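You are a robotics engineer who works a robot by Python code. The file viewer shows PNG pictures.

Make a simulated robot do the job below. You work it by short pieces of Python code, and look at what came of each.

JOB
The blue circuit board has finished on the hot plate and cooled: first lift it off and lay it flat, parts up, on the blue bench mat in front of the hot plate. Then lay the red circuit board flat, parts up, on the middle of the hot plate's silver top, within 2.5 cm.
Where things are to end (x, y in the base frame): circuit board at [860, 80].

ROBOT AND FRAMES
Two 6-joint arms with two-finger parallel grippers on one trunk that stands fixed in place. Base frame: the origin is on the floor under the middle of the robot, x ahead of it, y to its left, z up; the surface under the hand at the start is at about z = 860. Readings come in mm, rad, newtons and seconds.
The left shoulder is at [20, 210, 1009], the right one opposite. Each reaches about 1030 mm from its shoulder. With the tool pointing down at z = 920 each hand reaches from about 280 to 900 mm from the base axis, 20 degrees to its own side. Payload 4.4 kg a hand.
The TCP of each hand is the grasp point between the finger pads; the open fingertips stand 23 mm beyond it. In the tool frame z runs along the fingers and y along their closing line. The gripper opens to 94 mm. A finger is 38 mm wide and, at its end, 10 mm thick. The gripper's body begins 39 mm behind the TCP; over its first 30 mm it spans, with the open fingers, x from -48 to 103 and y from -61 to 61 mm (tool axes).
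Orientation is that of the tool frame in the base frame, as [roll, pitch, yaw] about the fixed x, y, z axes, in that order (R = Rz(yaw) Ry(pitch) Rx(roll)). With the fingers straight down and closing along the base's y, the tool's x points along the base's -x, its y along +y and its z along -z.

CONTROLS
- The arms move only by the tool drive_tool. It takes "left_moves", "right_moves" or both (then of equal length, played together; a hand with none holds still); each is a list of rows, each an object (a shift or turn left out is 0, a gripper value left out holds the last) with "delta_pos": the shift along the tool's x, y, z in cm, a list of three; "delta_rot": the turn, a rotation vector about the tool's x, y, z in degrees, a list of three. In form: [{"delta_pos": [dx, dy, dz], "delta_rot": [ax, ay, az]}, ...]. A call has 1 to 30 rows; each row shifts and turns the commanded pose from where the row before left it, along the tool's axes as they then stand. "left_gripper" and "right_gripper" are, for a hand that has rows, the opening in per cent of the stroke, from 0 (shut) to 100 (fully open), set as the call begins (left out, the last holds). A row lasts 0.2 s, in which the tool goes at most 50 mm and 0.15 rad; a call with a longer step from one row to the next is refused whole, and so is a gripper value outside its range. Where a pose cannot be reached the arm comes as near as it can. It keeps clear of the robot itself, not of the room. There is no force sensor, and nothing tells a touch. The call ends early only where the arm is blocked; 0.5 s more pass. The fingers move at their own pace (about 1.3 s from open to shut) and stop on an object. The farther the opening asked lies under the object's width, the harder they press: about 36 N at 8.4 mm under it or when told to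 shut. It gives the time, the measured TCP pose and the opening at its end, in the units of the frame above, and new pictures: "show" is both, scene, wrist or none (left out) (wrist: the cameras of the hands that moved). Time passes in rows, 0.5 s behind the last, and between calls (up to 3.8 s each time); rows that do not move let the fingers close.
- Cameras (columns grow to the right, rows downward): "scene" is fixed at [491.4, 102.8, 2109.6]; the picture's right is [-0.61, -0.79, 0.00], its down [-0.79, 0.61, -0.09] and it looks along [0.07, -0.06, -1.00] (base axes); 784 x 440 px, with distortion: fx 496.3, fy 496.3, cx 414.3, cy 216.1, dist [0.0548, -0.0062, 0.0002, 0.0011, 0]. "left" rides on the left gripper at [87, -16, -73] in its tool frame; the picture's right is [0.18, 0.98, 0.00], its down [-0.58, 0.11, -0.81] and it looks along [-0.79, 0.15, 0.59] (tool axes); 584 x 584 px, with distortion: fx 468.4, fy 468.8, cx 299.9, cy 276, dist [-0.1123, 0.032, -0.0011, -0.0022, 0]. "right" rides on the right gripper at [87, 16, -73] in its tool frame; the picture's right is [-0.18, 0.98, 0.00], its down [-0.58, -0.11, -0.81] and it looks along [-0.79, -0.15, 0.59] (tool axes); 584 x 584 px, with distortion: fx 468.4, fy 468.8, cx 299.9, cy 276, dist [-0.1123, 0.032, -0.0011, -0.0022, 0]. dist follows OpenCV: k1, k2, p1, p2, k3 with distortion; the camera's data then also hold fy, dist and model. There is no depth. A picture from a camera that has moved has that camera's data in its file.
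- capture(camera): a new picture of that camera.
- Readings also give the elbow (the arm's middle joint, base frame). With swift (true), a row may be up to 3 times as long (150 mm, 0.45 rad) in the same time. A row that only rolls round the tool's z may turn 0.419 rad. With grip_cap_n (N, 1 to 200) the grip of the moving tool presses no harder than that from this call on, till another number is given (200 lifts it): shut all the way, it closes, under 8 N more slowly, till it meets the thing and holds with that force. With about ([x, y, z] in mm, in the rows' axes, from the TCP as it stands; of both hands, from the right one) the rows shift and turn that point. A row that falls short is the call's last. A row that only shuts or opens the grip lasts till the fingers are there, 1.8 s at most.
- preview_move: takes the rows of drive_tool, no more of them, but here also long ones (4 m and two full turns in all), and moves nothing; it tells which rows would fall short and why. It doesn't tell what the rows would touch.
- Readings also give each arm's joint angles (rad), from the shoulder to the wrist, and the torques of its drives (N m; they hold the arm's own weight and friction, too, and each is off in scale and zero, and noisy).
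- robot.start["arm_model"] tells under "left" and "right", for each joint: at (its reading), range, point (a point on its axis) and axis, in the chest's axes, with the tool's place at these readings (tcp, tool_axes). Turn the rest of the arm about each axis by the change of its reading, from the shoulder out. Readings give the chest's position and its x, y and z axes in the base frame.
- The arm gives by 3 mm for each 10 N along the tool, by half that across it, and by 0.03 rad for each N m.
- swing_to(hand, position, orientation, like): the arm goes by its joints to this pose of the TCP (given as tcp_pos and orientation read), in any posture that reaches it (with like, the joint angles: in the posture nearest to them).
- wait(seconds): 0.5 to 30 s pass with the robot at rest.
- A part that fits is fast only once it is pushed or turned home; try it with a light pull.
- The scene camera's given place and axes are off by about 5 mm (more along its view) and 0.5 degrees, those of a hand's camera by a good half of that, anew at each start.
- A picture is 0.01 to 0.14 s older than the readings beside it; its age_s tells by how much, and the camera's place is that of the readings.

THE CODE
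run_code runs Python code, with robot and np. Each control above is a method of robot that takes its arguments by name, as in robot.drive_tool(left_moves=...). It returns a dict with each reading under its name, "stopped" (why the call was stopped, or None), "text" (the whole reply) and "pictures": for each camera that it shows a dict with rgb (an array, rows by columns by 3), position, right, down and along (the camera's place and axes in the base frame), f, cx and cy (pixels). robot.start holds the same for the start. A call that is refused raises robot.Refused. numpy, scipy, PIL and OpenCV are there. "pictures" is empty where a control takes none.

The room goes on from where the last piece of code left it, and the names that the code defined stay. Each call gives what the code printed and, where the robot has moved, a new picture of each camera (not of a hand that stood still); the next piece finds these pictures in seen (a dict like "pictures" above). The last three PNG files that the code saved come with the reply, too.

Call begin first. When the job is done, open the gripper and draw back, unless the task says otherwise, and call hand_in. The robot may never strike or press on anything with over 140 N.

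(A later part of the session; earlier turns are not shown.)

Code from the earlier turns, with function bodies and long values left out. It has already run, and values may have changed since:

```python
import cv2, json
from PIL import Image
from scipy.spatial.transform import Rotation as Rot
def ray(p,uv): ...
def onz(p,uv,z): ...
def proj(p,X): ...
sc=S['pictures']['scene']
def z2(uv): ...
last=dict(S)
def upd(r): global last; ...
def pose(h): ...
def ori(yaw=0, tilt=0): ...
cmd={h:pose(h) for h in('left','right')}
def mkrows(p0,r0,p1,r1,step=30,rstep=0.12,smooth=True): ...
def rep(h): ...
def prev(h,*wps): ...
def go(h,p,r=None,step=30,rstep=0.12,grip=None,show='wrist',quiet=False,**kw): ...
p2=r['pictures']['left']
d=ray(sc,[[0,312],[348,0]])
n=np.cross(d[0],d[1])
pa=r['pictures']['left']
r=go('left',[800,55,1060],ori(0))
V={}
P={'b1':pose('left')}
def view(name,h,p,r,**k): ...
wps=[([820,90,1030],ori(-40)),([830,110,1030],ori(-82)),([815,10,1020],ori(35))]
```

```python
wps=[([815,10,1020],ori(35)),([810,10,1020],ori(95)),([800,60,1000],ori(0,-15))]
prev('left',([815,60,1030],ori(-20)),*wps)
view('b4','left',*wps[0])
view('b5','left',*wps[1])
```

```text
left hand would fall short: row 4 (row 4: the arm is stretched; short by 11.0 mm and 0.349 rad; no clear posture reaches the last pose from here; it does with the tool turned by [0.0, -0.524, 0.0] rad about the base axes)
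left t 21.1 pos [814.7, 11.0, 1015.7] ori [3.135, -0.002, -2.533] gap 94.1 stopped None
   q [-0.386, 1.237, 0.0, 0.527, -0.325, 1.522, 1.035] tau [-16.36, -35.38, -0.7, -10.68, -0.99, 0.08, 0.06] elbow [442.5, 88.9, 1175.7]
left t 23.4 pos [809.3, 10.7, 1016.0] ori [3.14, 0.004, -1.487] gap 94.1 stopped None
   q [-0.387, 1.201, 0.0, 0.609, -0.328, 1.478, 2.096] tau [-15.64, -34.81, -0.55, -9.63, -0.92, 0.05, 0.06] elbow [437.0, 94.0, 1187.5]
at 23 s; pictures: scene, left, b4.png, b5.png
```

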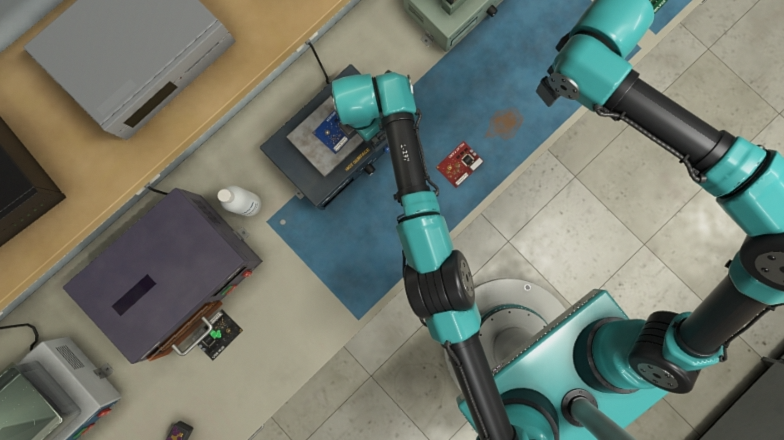

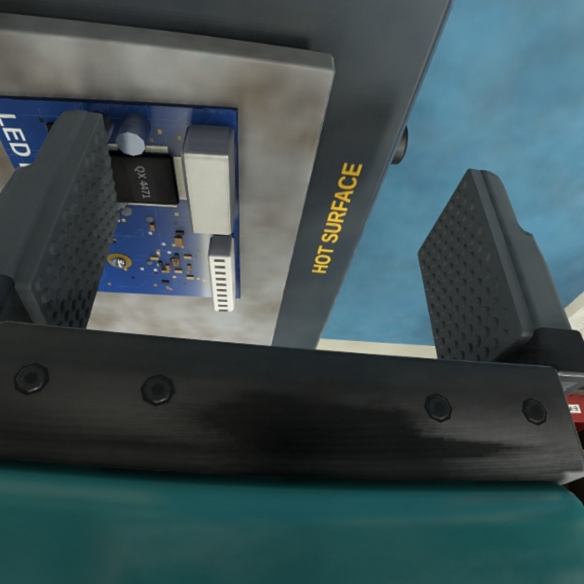

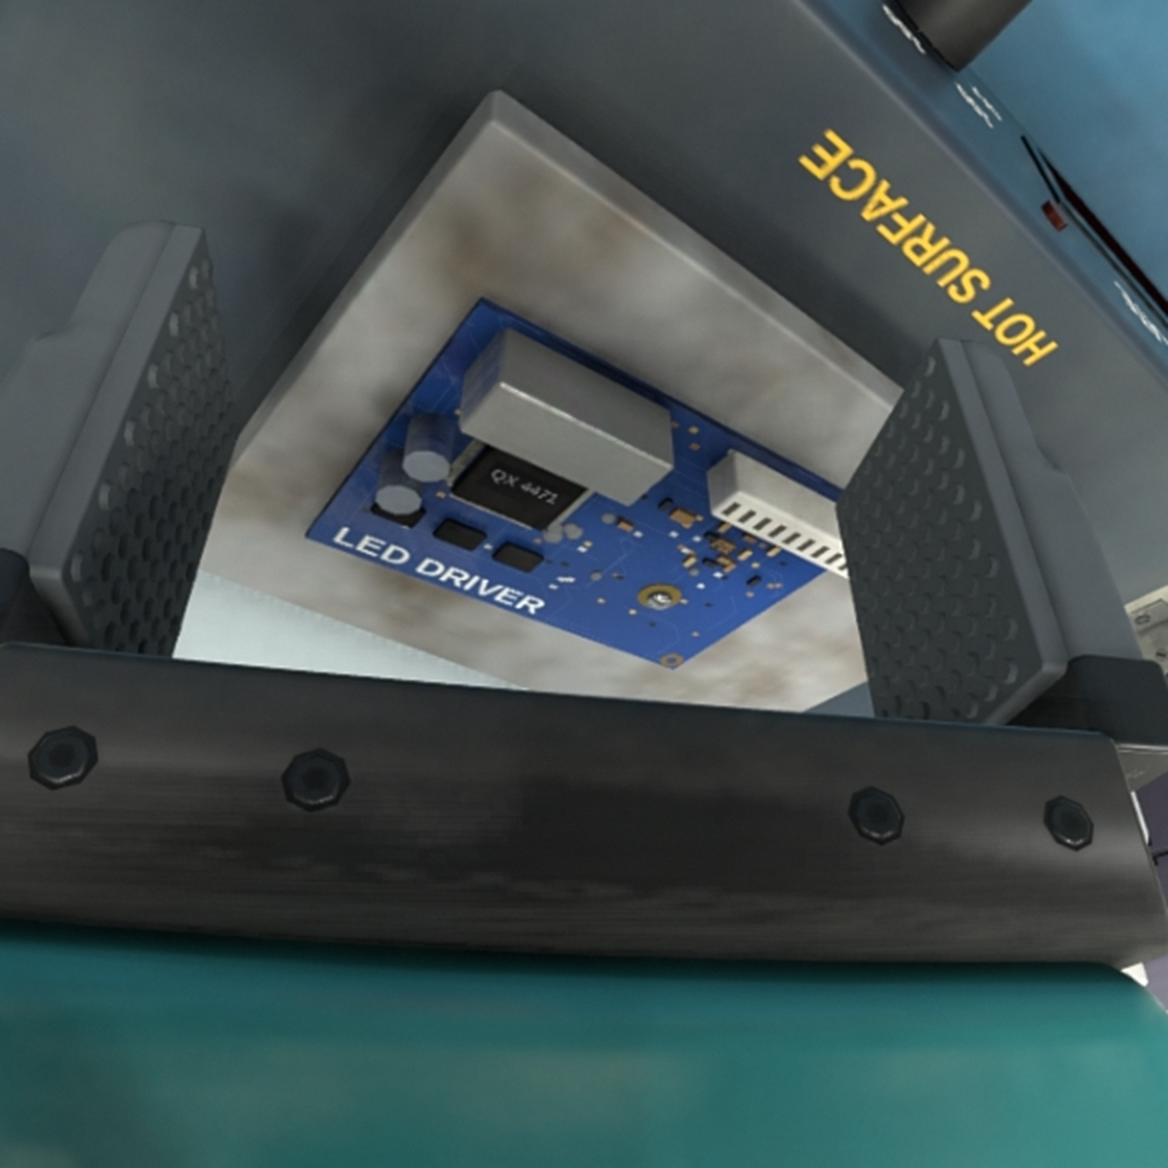

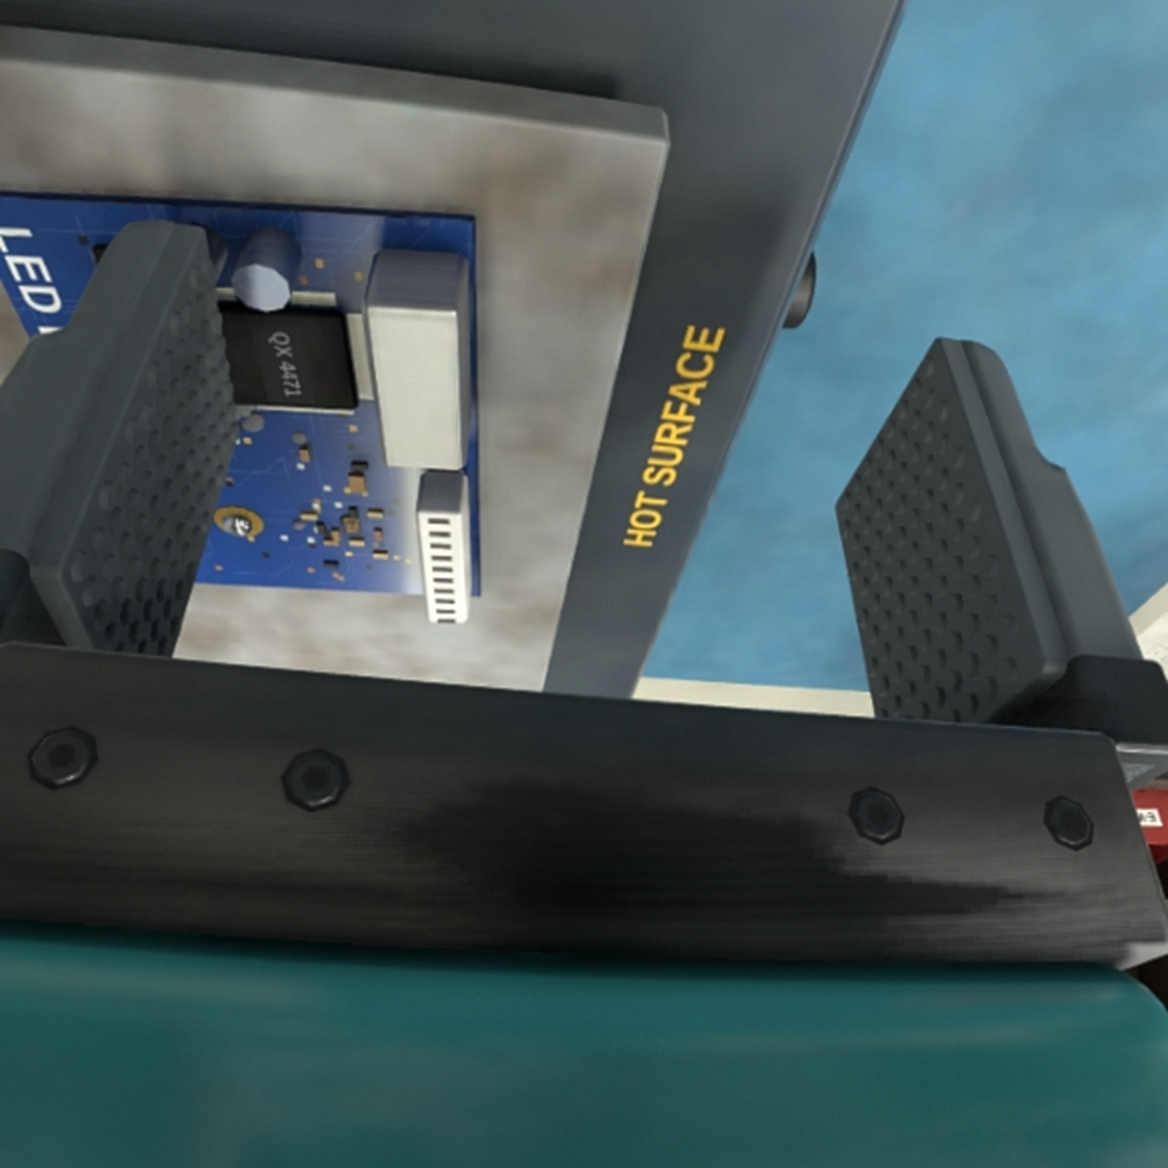

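```python
from scipy.optimize import least_squares
obs={
'A':{'b1':(283,233),'b4':(483,302),'b5':(474,219)},
'B':{'b1':(780,233),'b2':(592,174),'b3':(431,267),'b5':(480,596)},
'C':{'b1':(736,477),'b2':(830,434),'b3':(858,318),'b4':(675,669)},
'D':{'b1':(355,477),'b2':(478,608),'b3':(720,618),'b4':(306,537)},
'r':{'b1':(723,468),'b2':(805,435),'b3':(831,334),'b4':(671,660)},
'R':{'b1':(645,409),'b2':(656,423),'b3':(688,405),'b4':(660,596),'b5':(238,521)},
'PA':{'b1':(176,106),'b3':(328,609),'b4':(495,123),'b5':(668,143)},
'PD':{'b1':(298,535),'b2':(496,669),'b3':(795,661)},
'M1':{'b1':(299,280),'b2':(222,500),'b3':(428,634),'b4':(500,384),'b5':(458,316)},
'M2':{'b1':(476,281),'b2':(335,425),'b3':(429,549),'b4':(671,462),'b5':(461,469)},
'M3':{'b1':(480,331),'b2':(389,457),'b3':(488,553),'b4':(627,505),'b5':(388,465)},
'M4':{'b1':(311,332),'b2':(277,531),'b3':(481,638),'b4':(460,429),'b5':(368,312)},
}
def h2(uv): return (np.array(uv,float)+.5)/2-.5
def corr(p,c,pv=None):
    M=np.stack([p['right'],p['down'],p['along']],1)
    q=dict(p); q['position']=p['position']+M@c[:3]
    M2=M@Rot.from_rotvec(c[3:6]).as_matrix()
    if pv is not None:
        q['position']=q['position']+pv[:3]; M2=Rot.from_rotvec(pv[3:]).as_matrix()@M2
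    q['right'],q['down'],q['along']=M2.T
    return q
def tri(o,c=np.zeros(6)):
    A=np.zeros((3,3));b=np.zeros(3)
    for v,uv in o.items():
        p=corr(V[v],c); d=ray(p,[h2(uv)])[0]; Q=np.eye(3)-np.outer(d,d); A+=Q;b+=Q@p['position']
    return np.linalg.solve(A,b)
def BA(obs):
    names=list(obs); views=sorted({v for o in obs.values() for v in o})
    def f(x):
        c=x[:6]; pv=x[6:6+6*len(views)].reshape(-1,6); X=x[6+6*len(views):].reshape(-1,3)
        cams={v:corr(V[v],c,pv[i]) for i,v in enumerate(views)}
        r=[c[:3]/3,c[3:]/0.005,(pv[:,:3]/0.4).ravel(),(pv[:,3:]/0.0015).ravel()]
        for i,n in enumerate(names):
            for v,uv in obs[n].items(): r.append((proj(cams[v],X[i])[0]-h2(uv))/0.7)
        return np.concatenate(r)
    x0=np.r_[np.zeros(6+6*len(views)),np.concatenate([tri(obs[n]) for n in names])]
    s=least_squares(f,x0,x_scale='jac')
    cov=np.linalg.inv(s.jac.T@s.jac); sd=np.sqrt(np.diag(cov))
    print('rms',np.sqrt(np.mean(s.fun**2)),'cam',s.x[:3],np.degrees(s.x[3:6]),'sd',sd[:3]); print(s.x[6:6+6*len(views)].reshape(-1,6))
    X=dict(zip(names,s.x[6+6*len(views):].reshape(-1,3)))
    for i,n in enumerate(names): print(n,X[n].round(1),'raw',tri(obs[n]).round(1),'sd',sd[6+6*len(views)+3*i:][:3].round(1))
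    return s.x[:6],X
cL,X=BA(obs)
for a,b in('AB','BC','CD','DA'):
    d=X[b]-X[a]; print(a,b,np.linalg.norm(d),np.degrees(np.arctan2(d[1],d[0])))
print('centre',np.mean([X[k] for k in 'ABCD'],0))
zp=(X['PA'][2]+X['PD'][2])/2
PB=onz(corr(V['b1'],cL),[h2((1069,169))],zp)[0]; PC=onz(corr(V['b2'],cL),[h2((1114,430))],zp)[0]
print(PB,PC,(PB+PC+X['PA']+X['PD'])/4)
p,r=P['b1']
for c in (np.zeros(6),cL):
    print((proj(corr(V['b1'],c),p+r.apply([[19,-47,23],[19,47,23],[-19,-47,23],[-19,47,23]]))+.5)*2-.5)
```

```text
rms 0.8149363921657589 cam [ 3.855 -3.419 -4.958] [-0.161  0.087  0.297] sd [0.711 2.516 2.029]
[[-0.276 -0.725  0.319 -0.001 -0.    -0.   ]
 [ 0.069  0.563 -0.431  0.002 -0.     0.001]
 [-0.007 -0.357  0.197 -0.001  0.    -0.   ]
 [-0.089  0.712  0.503  0.001 -0.     0.   ]
 [ 0.303 -0.193 -0.587 -0.001 -0.    -0.001]]
A [826.2   2.2 969.1] raw [828.2   1.4 976.3] sd [0.4 0.5 3.3]
B [808.9 101.2 969.5] raw [809.4  97.2 975.4] sd [0.4 0.6 3.2]
C [883.  114.6 969.8] raw [882.3 108.8 972.9] sd [0.6 0.7 3.3]
D [900.6  15.1 969.7] raw [898.3  12.9 974. ] sd [0.7 0.5 3.3]
r [880.2 110.  970.2] raw [879.5 104.3 973.2] sd [0.6 0.7 3.3]
R [862.3  85.2 970.2] raw [861.4  80.8 975.2] sd [0.4 0.5 3.2]
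PA [802.1 -15.9 967.4] raw [804.3 -15.  973.1] sd [0.5 0.6 3.3]
PD [933.1  -2.7 967. ] raw [927.7  -2.7 972.3] sd [1.1 0.8 3.3]
M1 [826.2   7.7 984.1] raw [826.7   6.9 989.3] sd [0.4 0.5 3.2]
M2 [820.9  41.4 983.4] raw [821.8  38.9 988.4] sd [0.3 0.4 3.2]
M3 [833.2  43.6 983.5] raw [833.5  41.  988.4] sd [0.3 0.3 3.2]
M4 [838.7   9.8 984.2] raw [838.6   8.8 989.4] sd [0.3 0.5 3.2]
A B 100.50538327102524 99.89454726147812
B C 75.32118431195468 10.199204227996763
C D 101.02763134435757 -79.99673777776003
D A 75.5134031977937 -170.1982729360508
centre [854.68   58.278 969.54 ]
[784.564 154.489 967.197] [914.428 167.318 967.197] [858.535  75.818 967.197]
[[220.271 205.647]
 [970.551 321.768]
 [253.034 429.193]
 [857.476 502.447]]
[[201.388 247.987]
 [926.989 350.748]
 [237.936 455.269]
 [825.004 520.773]]
at 23 s; pictures: none, as the robot has not moved
```

```python
fing={( 1,-1):(203,228),(1,1):(940,339),(-1,-1):(239,433),(-1,1):(836,507)}
def BA2(obs):
    names=list(obs); views=sorted({v for o in obs.values() for v in o}); nv=len(views)
    def f(x):
        c=x[:6]; hw=x[6]; pv=x[7:7+6*nv].reshape(-1,6); X=x[7+6*nv:].reshape(-1,3)
        cams={v:corr(V[v],c,pv[i]) for i,v in enumerate(views)}
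        r=[c[:3]/3,c[3:]/0.005,[(hw-18)/2],(pv[:,:3]/0.4).ravel(),(pv[:,3:]/0.0015).ravel()]
        for i,n in enumerate(names):
            for v,uv in obs[n].items(): r.append((proj(cams[v],X[i])[0]-h2(uv))/0.7)
        p,R=P['b1']
        for (a,b),uv in fing.items(): r.append((proj(corr(V['b1'],c),p+R.apply([a*hw,b*47,23]))[0]-h2(uv))/2)
        return np.concatenate(r)
    x0=np.r_[np.zeros(6),18,np.zeros(6*nv),np.concatenate([tri(obs[n]) for n in names])]
    s=least_squares(f,x0,x_scale='jac')
    sd=np.sqrt(np.diag(np.linalg.inv(s.jac.T@s.jac)))
    print('rms',np.sqrt(np.mean(s.fun**2)),'cam',s.x[:3],np.degrees(s.x[3:6]),'hw',s.x[6],'sd',sd[:3],s.fun[-8:]*2)
    X=dict(zip(names,s.x[7+6*nv:].reshape(-1,3)))
    for i,n in enumerate(names): print(n,X[n].round(1),'sd',sd[7+6*nv+3*i:][:3].round(1))
    return s.x[:6],X
cL,X=BA2(obs)
cb=np.mean([X[k] for k in 'ABCD'],0); print(cb)
def tcp_for(G,R,off=(-19,0,23)): return np.array(G,float)-R.apply(off)
Rg=ori(100,-25)
prev('left',([810,30,1045],ori(95)),([815,50,1045],Rg),(tcp_for([cb[0],cb[1],1000],Rg),Rg),(tcp_for([cb[0],cb[1],965],Rg),Rg))
for x,y in((845,85),(840,85),(835,85),(830,85)):
    print(x,y); prev('left',([810,30,1045],ori(95)),([820,85,1020],ori(100)),([x,y,1000],ori(100)),([x,y,990],ori(100)))
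```

```text
rms 0.8315046092364029 cam [ 2.825 -1.391 -3.125] [-0.175  0.207  0.128] hw 18.336542048792488 sd [0.544 0.425 0.712] [ 0.119  0.622 -2.414 -0.728 -0.681  1.572 -1.308 -0.472]
A [826.6   2.8 972.5] sd [0.3 0.4 0.6]
B [809.4  99.9 972.7] sd [0.3 0.4 0.6]
C [882.1 113.3 973. ] sd [0.5 0.5 0.6]
D [899.5  15.8 973. ] sd [0.5 0.5 0.6]
r [879.2 108.7 973.3] sd [0.5 0.4 0.6]
R [861.8  84.4 973.4] sd [0.4 0.4 0.6]
PA [803.1 -14.9 970.8] sd [0.4 0.4 0.6]
PD [931.5  -1.6 970.3] sd [0.8 0.7 0.8]
M1 [826.6   8.3 987.1] sd [0.3 0.3 0.5]
M2 [821.4  41.2 986.4] sd [0.3 0.3 0.5]
M3 [833.4  43.5 986.4] sd [0.3 0.3 0.5]
M4 [838.9  10.4 987.2] sd [0.3 0.3 0.5]
[854.401  57.939 972.775]
every row is in reach
845 85
every row is in reach
840 85
every row is in reach
835 85
every row is in reach
830 85
every row is in reach
at 23 s; pictures: scene
```

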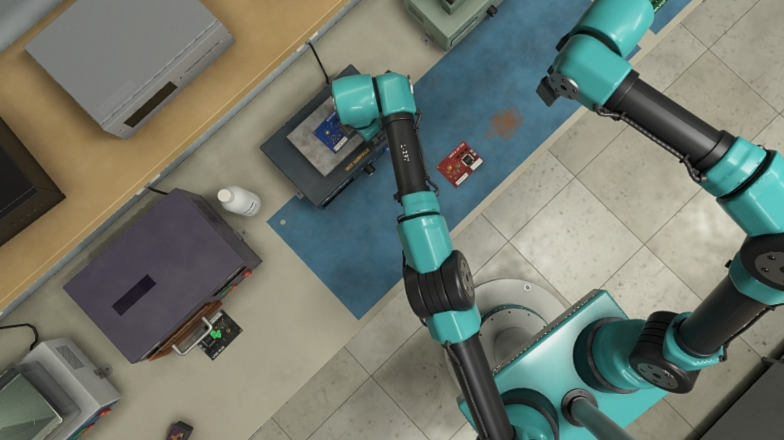

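```python
u=np.array([-np.sin(np.radians(10)),np.cos(np.radians(10)),0]); w=np.array([u[1],-u[0],0])
for th in (0,5,10,15,20):
    Rt=ori(100,-th)
    for off in (0,15,30):
        G=np.array([cb[0],cb[1],975])+u*off
        t=tcp_for(G,Rt); wr=t-Rt.apply([0,0,177])
        print(th,off,round(np.linalg.norm(wr-[19.6,210.2,1008.3]),1),end=' ')
        prev('left',([810,30,1045],ori(95)),([815,70,1025],Rt),(t,Rt))
```

```text
0 0 871.5 left hand would fall short: row 3 (row 3: the arm is stretched; short by 30.0 mm and 0.0 rad; no clear posture reaches the last pose from here; it does with the tool turned by [0.087, -0.524, 0.0] rad about the base axes)
0 15 866.2 left hand would fall short: row 3 (row 3: the arm is stretched; short by 22.0 mm and 0.0 rad; no clear posture reaches the last pose from here; it does with the tool turned by [0.087, -0.524, 0.0] rad about the base axes)
0 30 861.1 left hand would fall short: row 3 (row 3: the arm is stretched; short by 15.0 mm and 0.0 rad; no clear posture reaches the last pose from here; it does with the tool turned by [0.087, -0.524, 0.0] rad about the base axes)
5 0 865.5 left hand would fall short: row 3 (row 3: the arm is stretched; short by 23.0 mm and 0.0 rad; no clear posture reaches the last pose from here; it does with the tool turned by [0.087, -0.506, 0.052] rad about the base axes)
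5 15 860.5 left hand would fall short: row 3 (row 3: the arm is stretched; short by 13.0 mm and 0.0 rad; no clear posture reaches the last pose from here; it does with the tool turned by [0.087, -0.506, 0.052] rad about the base axes)
5 30 855.7 left hand would fall short: row 3 (row 3: the arm is stretched; short by 8.0 mm and 0.0 rad; no clear posture reaches the last pose from here; it does with the tool turned by [0.087, -0.506, 0.052] rad about the base axes)
10 0 859.5 left hand would fall short: row 3 (row 3: the arm is stretched; short by 16.0 mm and 0.0 rad; no clear posture reaches the last pose from here; it does with the tool turned by [0.087, -0.506, 0.087] rad about the base axes)
10 15 854.8 left hand would fall short: row 3 (row 3: the arm is stretched; short by 9.0 mm and 0.0 rad; no clear posture reaches the last pose from here; it does with the tool turned by [0.087, -0.506, 0.087] rad about the base axes)
10 30 850.3 every row is in reach
15 0 853.6 left hand would fall short: row 3 (row 3: the arm is stretched; short by 8.0 mm and 0.0 rad; no clear posture reaches the last pose from here; it does with the tool turned by [0.087, -0.506, 0.14] rad about the base axes)
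15 15 849.1 every row is in reach
15 30 844.9 every row is in reach
20 0 847.8 every row is in reach
20 15 843.6 every row is in reach
20 30 839.7 every row is in reach
at 23 s; pictures: scene
```

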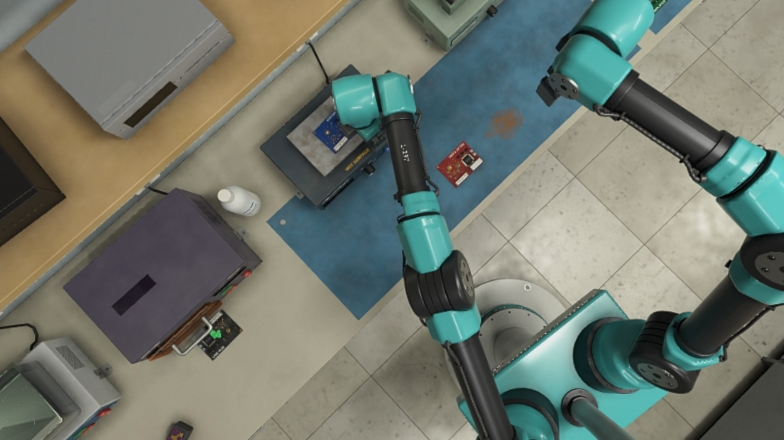

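```python
go('left',[810,30,1045],ori(95),quiet=True,show=None)
go('left',[820,50,1045],Rg,quiet=True,show=None)
view('b6','left',tcp_for([cb[0],cb[1],996],Rg),Rg,step=15)
def tips(h,hw=18.5):
    p,R=pose(h); g=last[h+'_finger_gap']/2
    return p+R.apply([[-hw,-g,23],[-hw,g,23],[hw,-g,23],[hw,g,23]])
print(cmd['left'][0]); print(tips('left'))
print((proj(corr(V['b6'],cL),[X[k] for k in 'ABCD'])+.5)*2-.5)
```

```text
left t 27.0 pos [854.3, 52.4, 1021.0] ori [-3.139, -0.437, -1.4] gap 94.1 stopped None
   q [-0.251, 1.278, 0.0, 0.29, 0.059, 1.482, 1.979] tau [-16.89, -35.62, -0.24, -9.65, -0.57, -0.14, 0.1] elbow [465.5, 135.8, 1139.5]
[ 855.703   50.553 1024.875]
[[ 899.521   67.383  992.442]
 [ 806.808   51.287  992.221]
 [ 905.219   34.348 1008.102]
 [ 812.506   18.252 1007.881]]
[[825.524 152.115]
 [697.679 659.613]
 [328.798 628.206]
 [350.636  70.364]]
at 27 s; pictures: scene, left, b6.png
```

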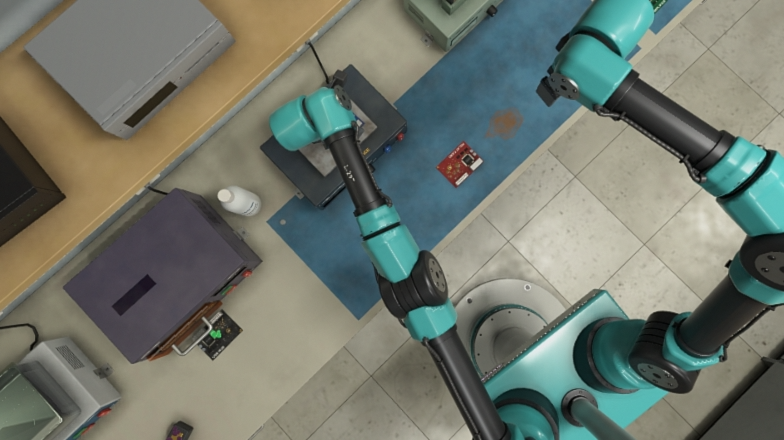

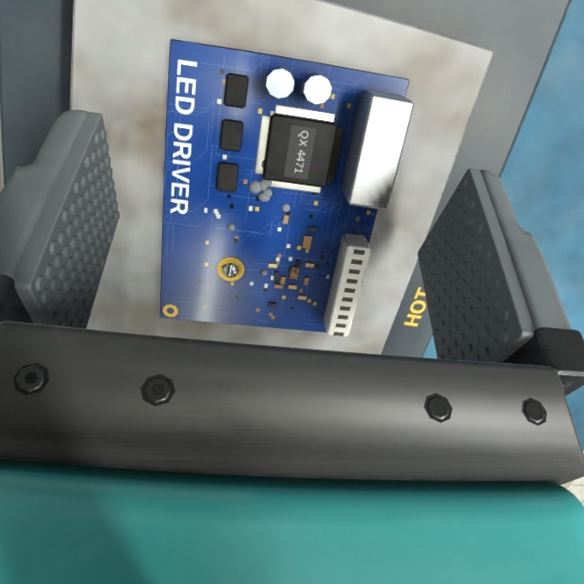

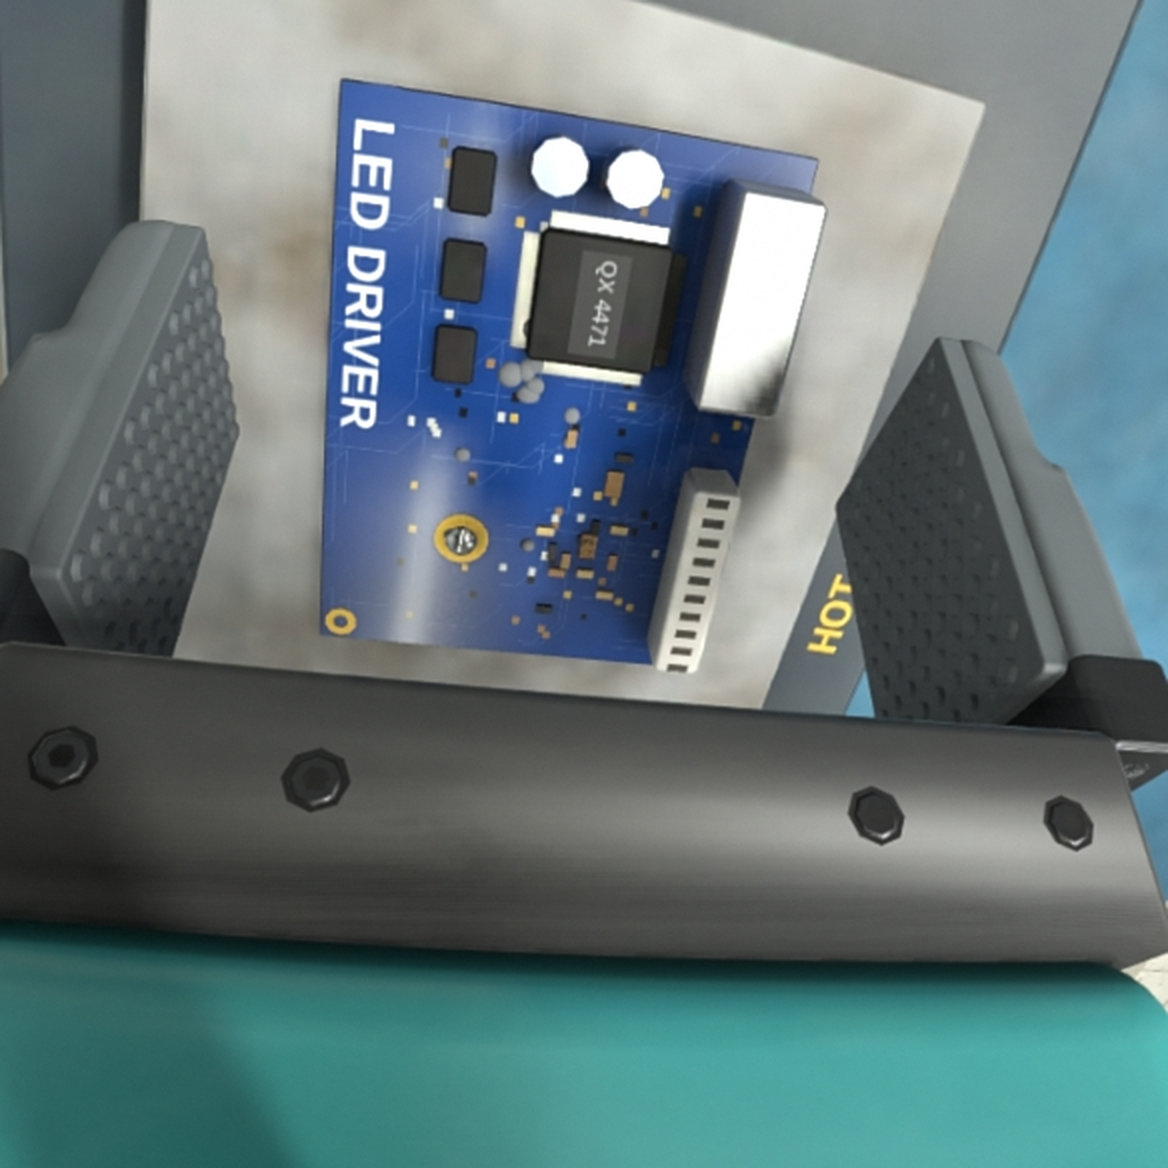

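```python
upd(robot.wait(seconds=1)); rep('left')
def nudge(h,d,show=None,n=1,**k):
    p,R=cmd[h]
    return go(h,p+np.array(d,float),R,show=show,quiet=True,step=k.pop('step',10),**k)
def line(h):
    p,R=pose(h); e=(R*cmd[h][1].inv()).as_rotvec()
    print('cmdz %.1f'%cmd[h][0][2],'err',(p-cmd[h][0]).round(1),'rot',e.round(4),'tipz',tips(h)[:,2].round(1),'gap',last[h+'_finger_gap'],'tau',np.array(last[h+'_joint torques'])[[0,1,3,4,5]])
nudge('left',[0,0,-8]); line('left')
for i in range(4):
    nudge('left',[0,0,-1.5]); line('left')
V['b7']=robot.capture(camera='left')['pictures']['left']; P['b7']=pose('left')
Image.fromarray(V['b7']['rgb']).resize((1168,1168),Image.LANCZOS).save('b7.png')
```

```text
left t 28.0 pos [854.3, 52.3, 1021.0] ori [-3.141, -0.437, -1.4] gap 94.1 stopped None
   q [-0.251, 1.278, 0.0, 0.291, 0.059, 1.48, 1.979] tau [-16.89, -35.68, -0.41, -9.56, -0.63, -0.12, 0.07] elbow [465.5, 135.8, 1139.5]
cmdz 1016.9 err [-1.3 -0.1 -2.9] rot [-0.001 -0.001 -0.004] tipz [ 985.4  985.3 1001.  1001. ] gap 94.1 tau [-16.87 -35.72  -9.41  -0.54  -0.15]
cmdz 1015.4 err [-0.3  1.2 -3.6] rot [-0.001 -0.001 -0.004] tipz [983.2 983.1 998.8 998.8] gap 94.1 tau [-16.62 -36.46  -9.47  -0.58  -0.17]
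cmdz 1013.9 err [-0.8  2.1 -4. ] rot [-0.001 -0.001 -0.004] tipz [981.3 981.2 996.9 996.9] gap 94.1 tau [-17.17 -35.82  -9.73  -0.49  -0.12]
cmdz 1012.4 err [-1.4  0.8 -5.1] rot [-0.001 -0.001 -0.004] tipz [978.7 978.6 994.3 994.3] gap 94.1 tau [-16.38 -36.33  -9.55  -0.6   -0.16]
cmdz 1010.9 err [-0.8  0.4 -2.8] rot [-0.001 -0.001 -0.004] tipz [979.5 979.4 995.1 995.1] gap 94.1 tau [-16.62 -36.78  -9.74  -0.53  -0.25]
at 30 s; pictures: scene, left, b7.png
```

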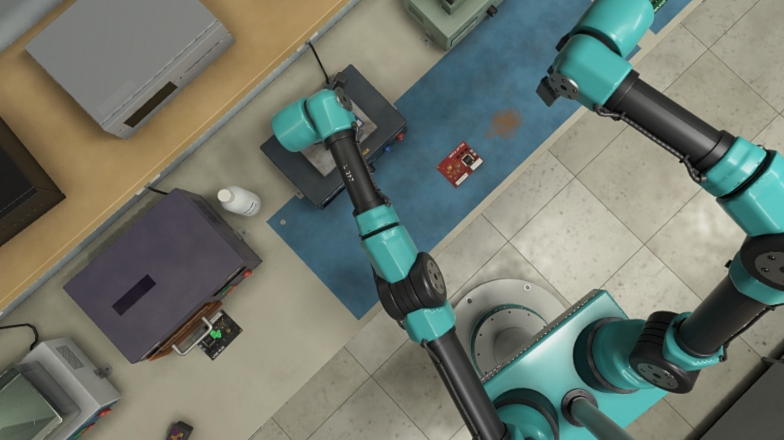

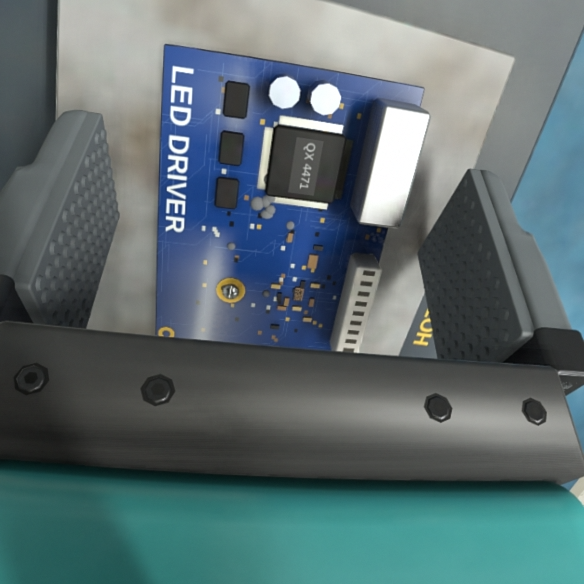

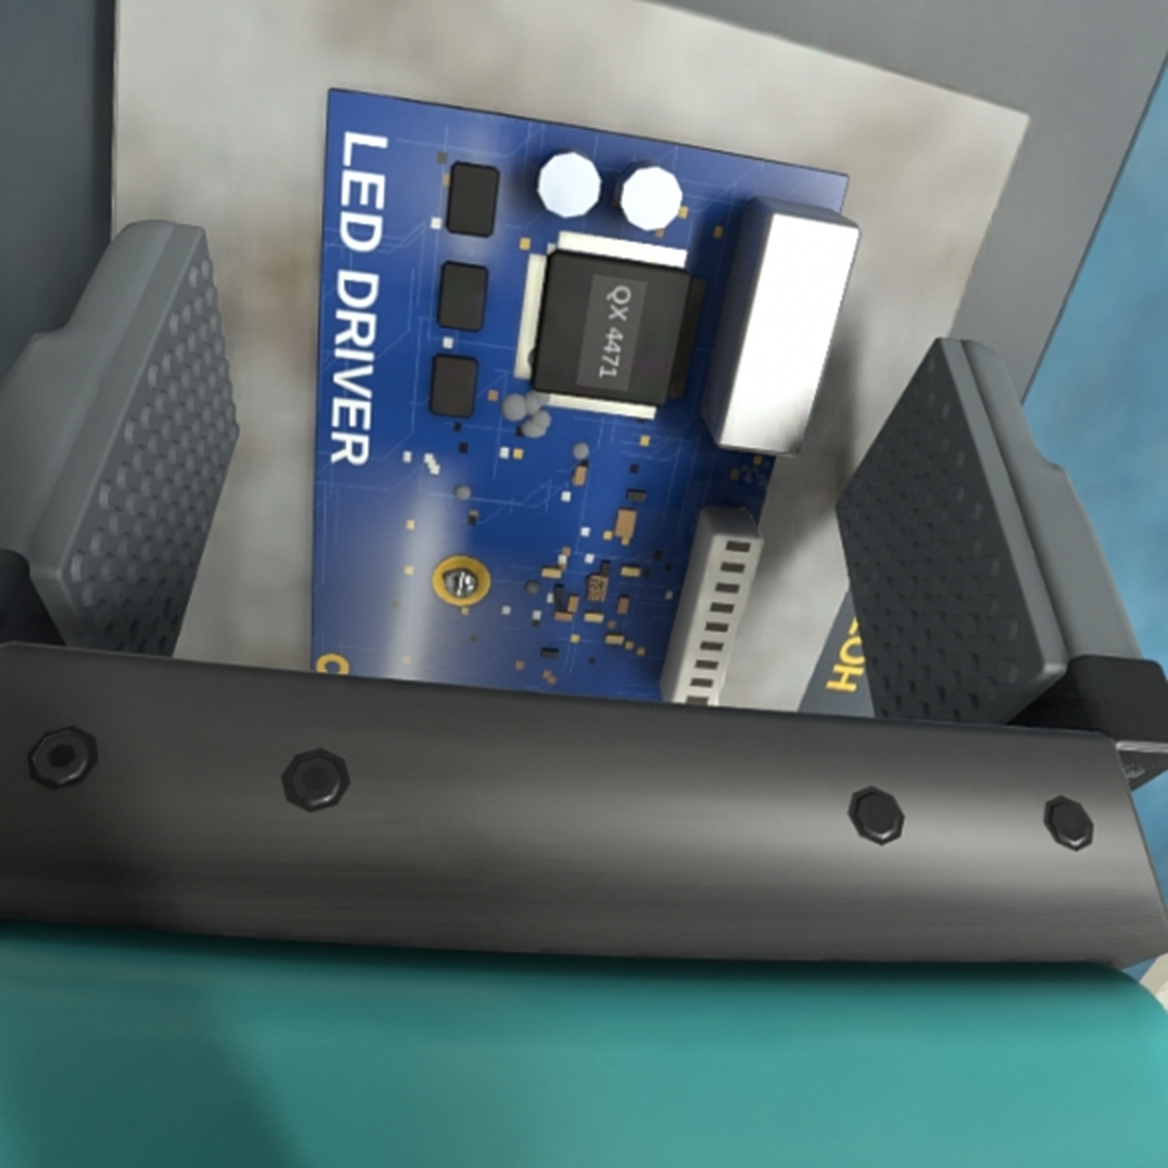

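```python
def setgrip(h,pc,show=None,**k):
    kw={h+'_moves':[{'delta_pos':[0,0,0]}],h+'_gripper':pc}; kw.update(k)
    if show: kw['show']=show
    return upd(robot.drive_tool(**kw))
def snap(name,h='left'):
    V[name]=robot.capture(camera=h)['pictures'][h]; P[name]=pose(h)
    Image.fromarray(V[name]['rgb']).resize((1168,1168),Image.LANCZOS).save(name+'.png')
setgrip('left',90); line('left')
base=-36.3
for i in range(14):
    nudge('left',[0,0,-1]); line('left')
    if last['left_joint torques'][1]-base>2.0: break
snap('b8')
```

```text
cmdz 1010.9 err [-0.2  1.5 -2.6] rot [-0.001 -0.001 -0.004] tipz [979.7 979.6 995.3 995.3] gap 85.1 tau [-17.37 -35.99  -9.56  -0.51  -0.12]
cmdz 1009.9 err [-0.2  1.4 -1.5] rot [-0.001 -0.001 -0.004] tipz [979.8 979.7 995.4 995.4] gap 85.1 tau [-17.21 -35.76  -9.75  -0.52  -0.11]
cmdz 1008.9 err [-0.6  1.1 -1.5] rot [-0.001 -0.001 -0.004] tipz [978.8 978.7 994.4 994.4] gap 85.1 tau [-16.17 -36.21  -8.91  -0.53  -0.07]
cmdz 1007.9 err [-0.5  1.4 -2.1] rot [-0.001 -0.001 -0.004] tipz [977.2 977.1 992.8 992.8] gap 85.1 tau [-16.75 -36.69  -9.17  -0.52  -0.1 ]
cmdz 1006.9 err [-0.3  0.4 -3.4] rot [-0.    -0.002 -0.003] tipz [974.9 974.7 990.6 990.4] gap 85.1 tau [-17.35 -35.65  -9.13  -0.57  -0.05]
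cmdz 1005.9 err [-0.3  0.4 -2.8] rot [-0.001 -0.001 -0.004] tipz [974.5 974.4 990.1 990.1] gap 85.1 tau [-16.16 -35.73  -9.28  -0.48  -0.08]
cmdz 1004.9 err [-0.3  0.5 -1.9] rot [-0.001 -0.001 -0.004] tipz [974.4 974.3 990.  990. ] gap 85.1 tau [-16.53 -35.3   -9.07  -0.61  -0.11]
cmdz 1003.9 err [-0.5  0.5 -3.3] rot [-0.001 -0.001 -0.004] tipz [972.  971.9 987.6 987.6] gap 85.1 tau [-17.11 -36.42  -9.4   -0.54  -0.14]
cmdz 1002.9 err [-0.5  0.5 -2.4] rot [-0.001 -0.001 -0.004] tipz [971.9 971.8 987.5 987.5] gap 85.0 tau [-15.76 -34.32  -9.02  -0.61   0.05]
cmdz 1001.9 err [-0.7  0.5 -1.5] rot [-0.    -0.002 -0.   ] tipz [971.8 971.7 987.5 987.3] gap 84.8 tau [-14.55 -32.64  -7.55  -0.59   0.3 ]
at 34 s; pictures: scene, left, b8.png
```

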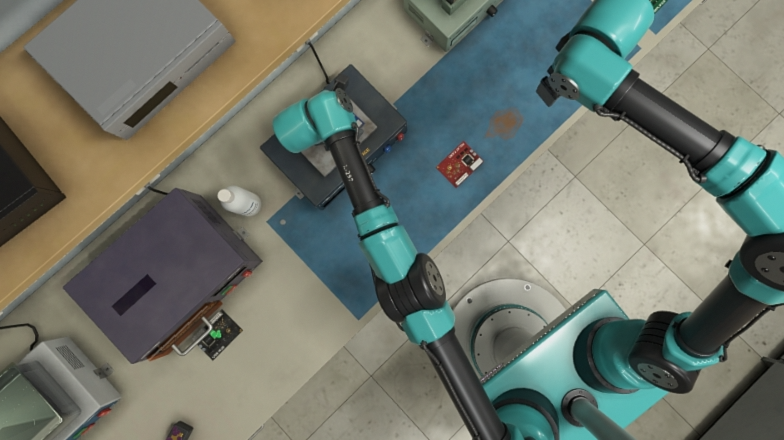

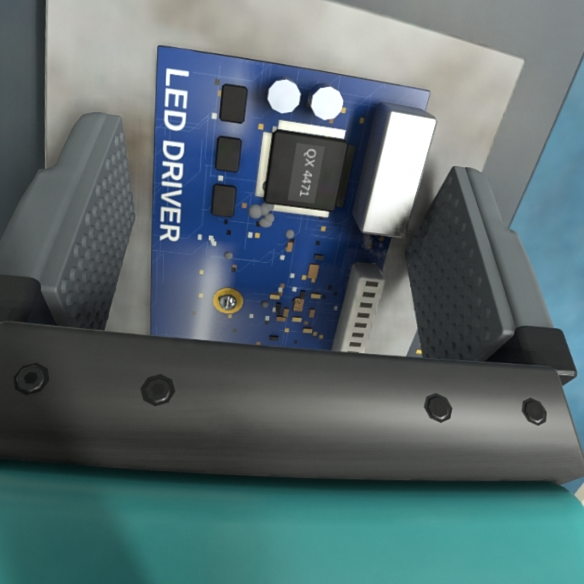

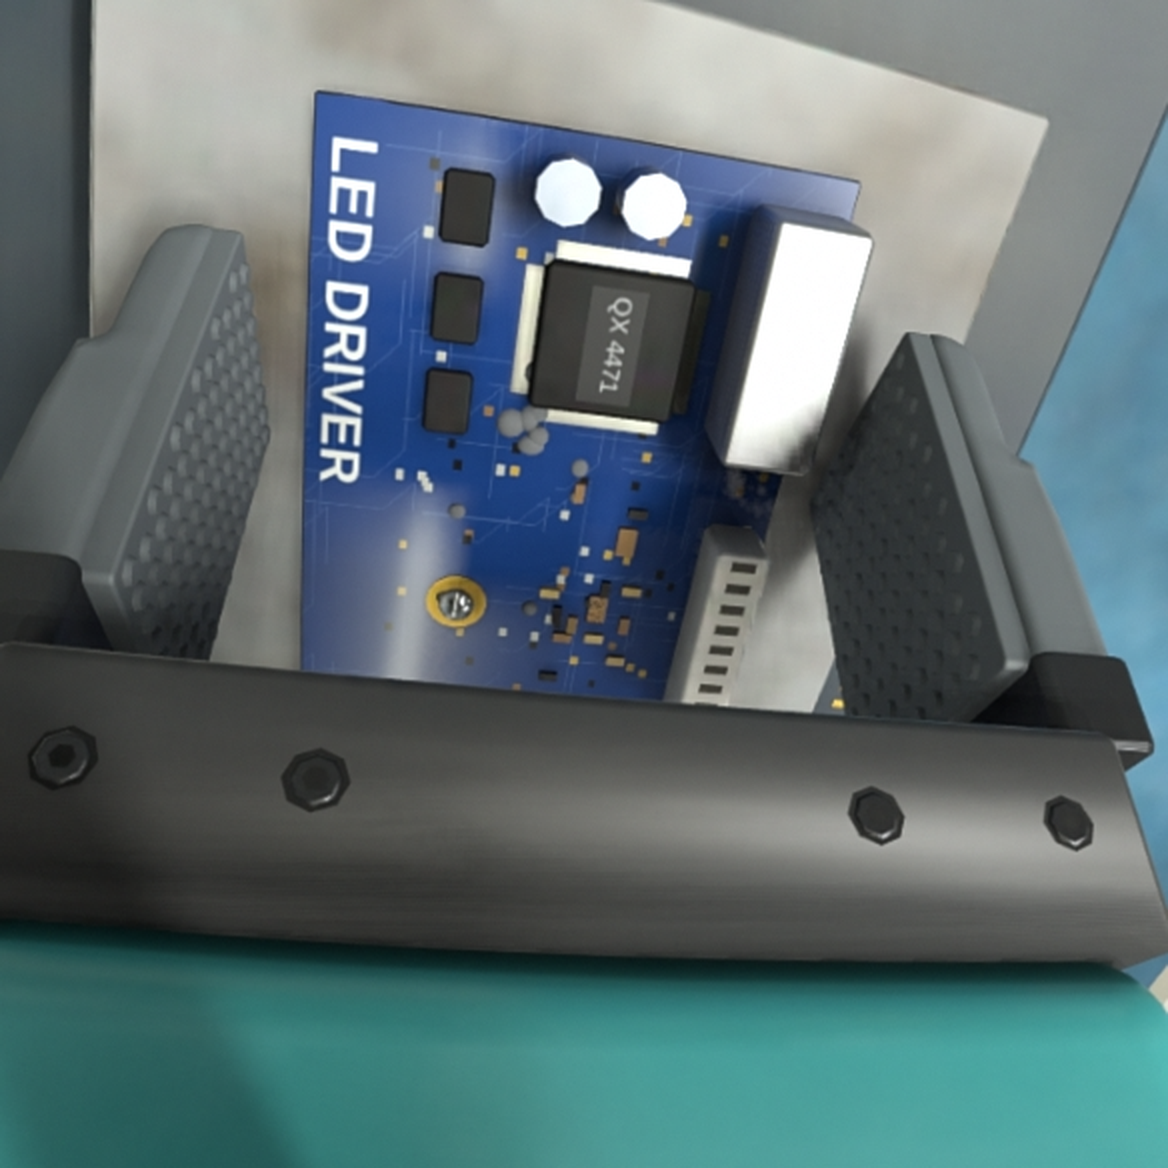

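```python
r=setgrip('left',0,grip_cap_n=7); line('left'); print(r['t'])
upd(robot.wait(seconds=1)); line('left')
snap('b9')
```

```text
cmdz 1001.9 err [-0.6  1.  -1.5] rot [-0.002  0.     0.   ] tipz [971.7 971.7 987.4 987.4] gap 74.5 tau [-14.17 -31.75  -8.21  -0.72   0.11]
35.6
cmdz 1001.9 err [-0.6  1.  -1.5] rot [-0.002  0.     0.   ] tipz [971.7 971.7 987.4 987.4] gap 74.5 tau [-14.37 -32.18  -8.2   -0.75  -0.01]
at 37 s; pictures: scene, left, b9.png
```

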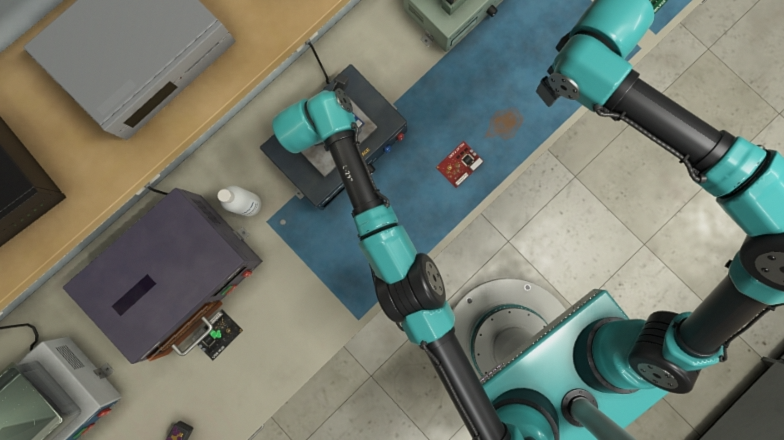

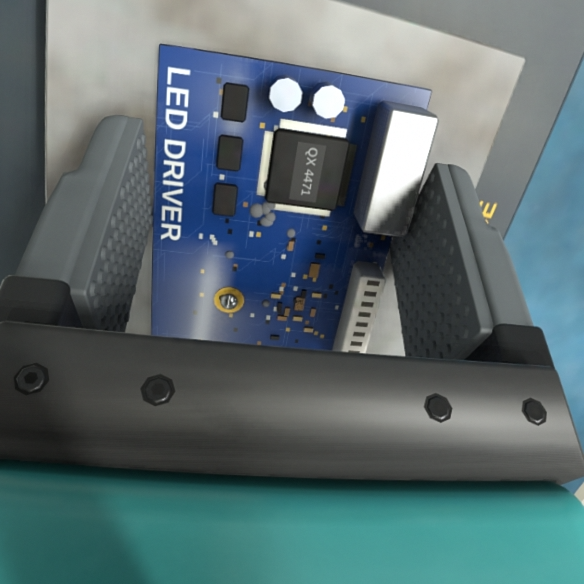

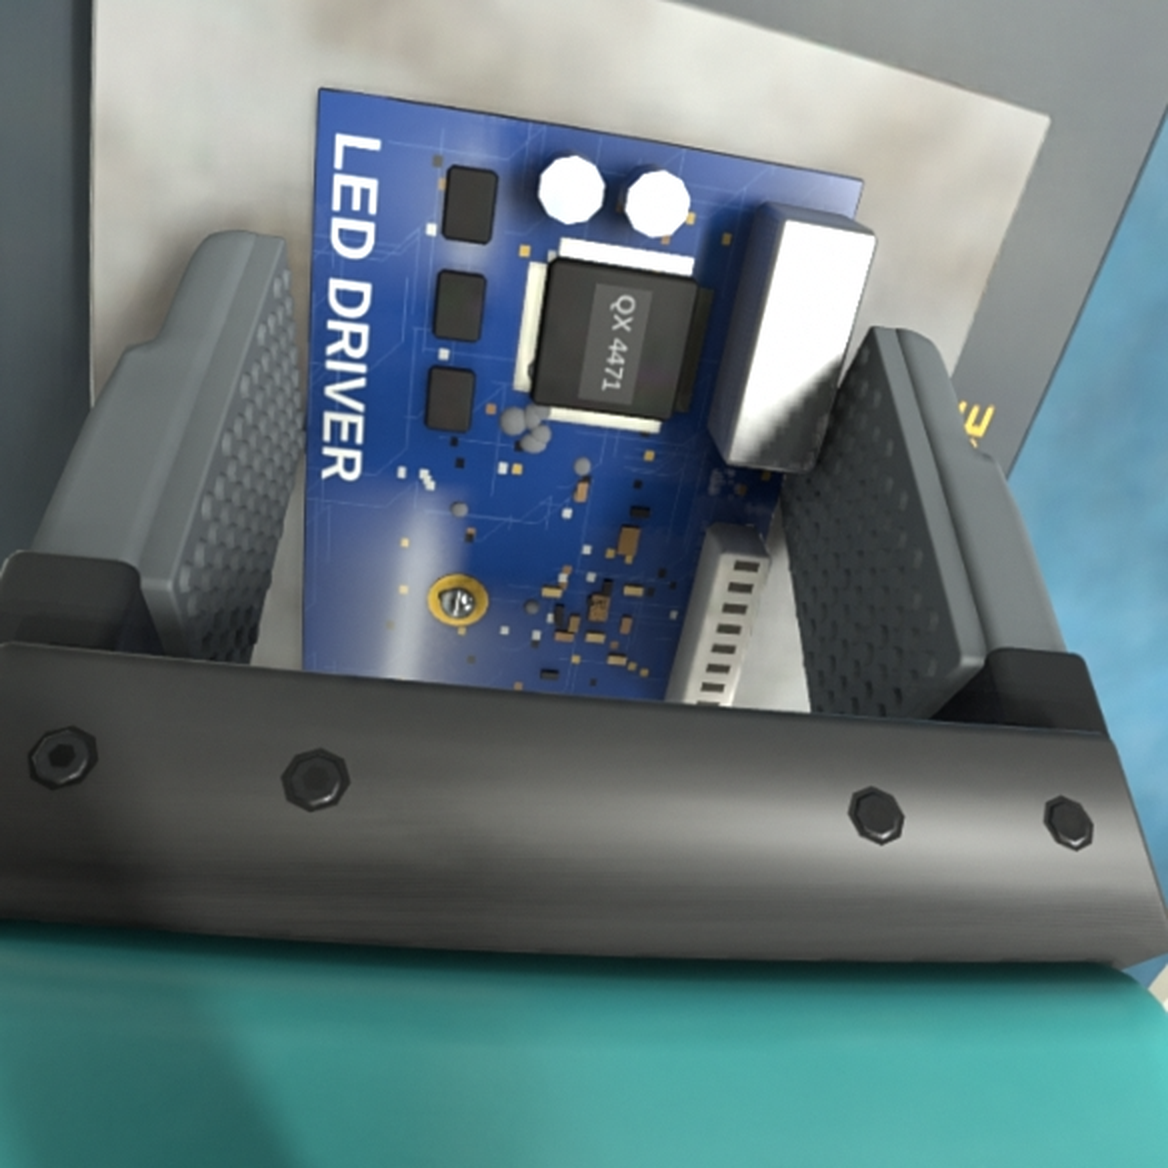

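```python
def track(a,b,pts):
    g1=cv2.cvtColor(V[a]['rgb'],cv2.COLOR_RGB2GRAY); g2=cv2.cvtColor(V[b]['rgb'],cv2.COLOR_RGB2GRAY)
    p=h2(pts).astype(np.float32).reshape(-1,1,2)
    q,st,_=cv2.calcOpticalFlowPyrLK(g1,g2,p,None,winSize=(21,21),maxLevel=2)
    print('shift px',(q-p).reshape(-1,2).round(1).tolist())
bp=[(357,150),(343,460),(457,600),(620,340),(598,610),(730,630),(470,205)]
nudge('left',[0,0,6],step=2); line('left')
upd(robot.wait(seconds=1)); line('left')
snap('b10'); track('b9','b10',bp)
```

```text
cmdz 1007.9 err [-0.5  1.  -4.2] rot [-0.001 -0.002  0.001] tipz [975.1 975.  990.8 990.7] gap 74.5 tau [-17.35 -35.69  -9.79  -0.6   -0.05]
cmdz 1007.9 err [-0.5  0.7 -3.7] rot [-0.002  0.     0.   ] tipz [975.5 975.5 991.2 991.2] gap 74.5 tau [-16.64 -35.71  -9.99  -0.51  -0.09]
shift px [[-0.10000000149011612, 0.0], [-0.0, -0.0], [-0.0, 0.0], [-0.0, 0.0], [-0.10000000149011612, 0.0], [-0.0, 0.0], [1.2999999523162842, -8.0]]
at 39 s; pictures: scene, left, b10.png
```

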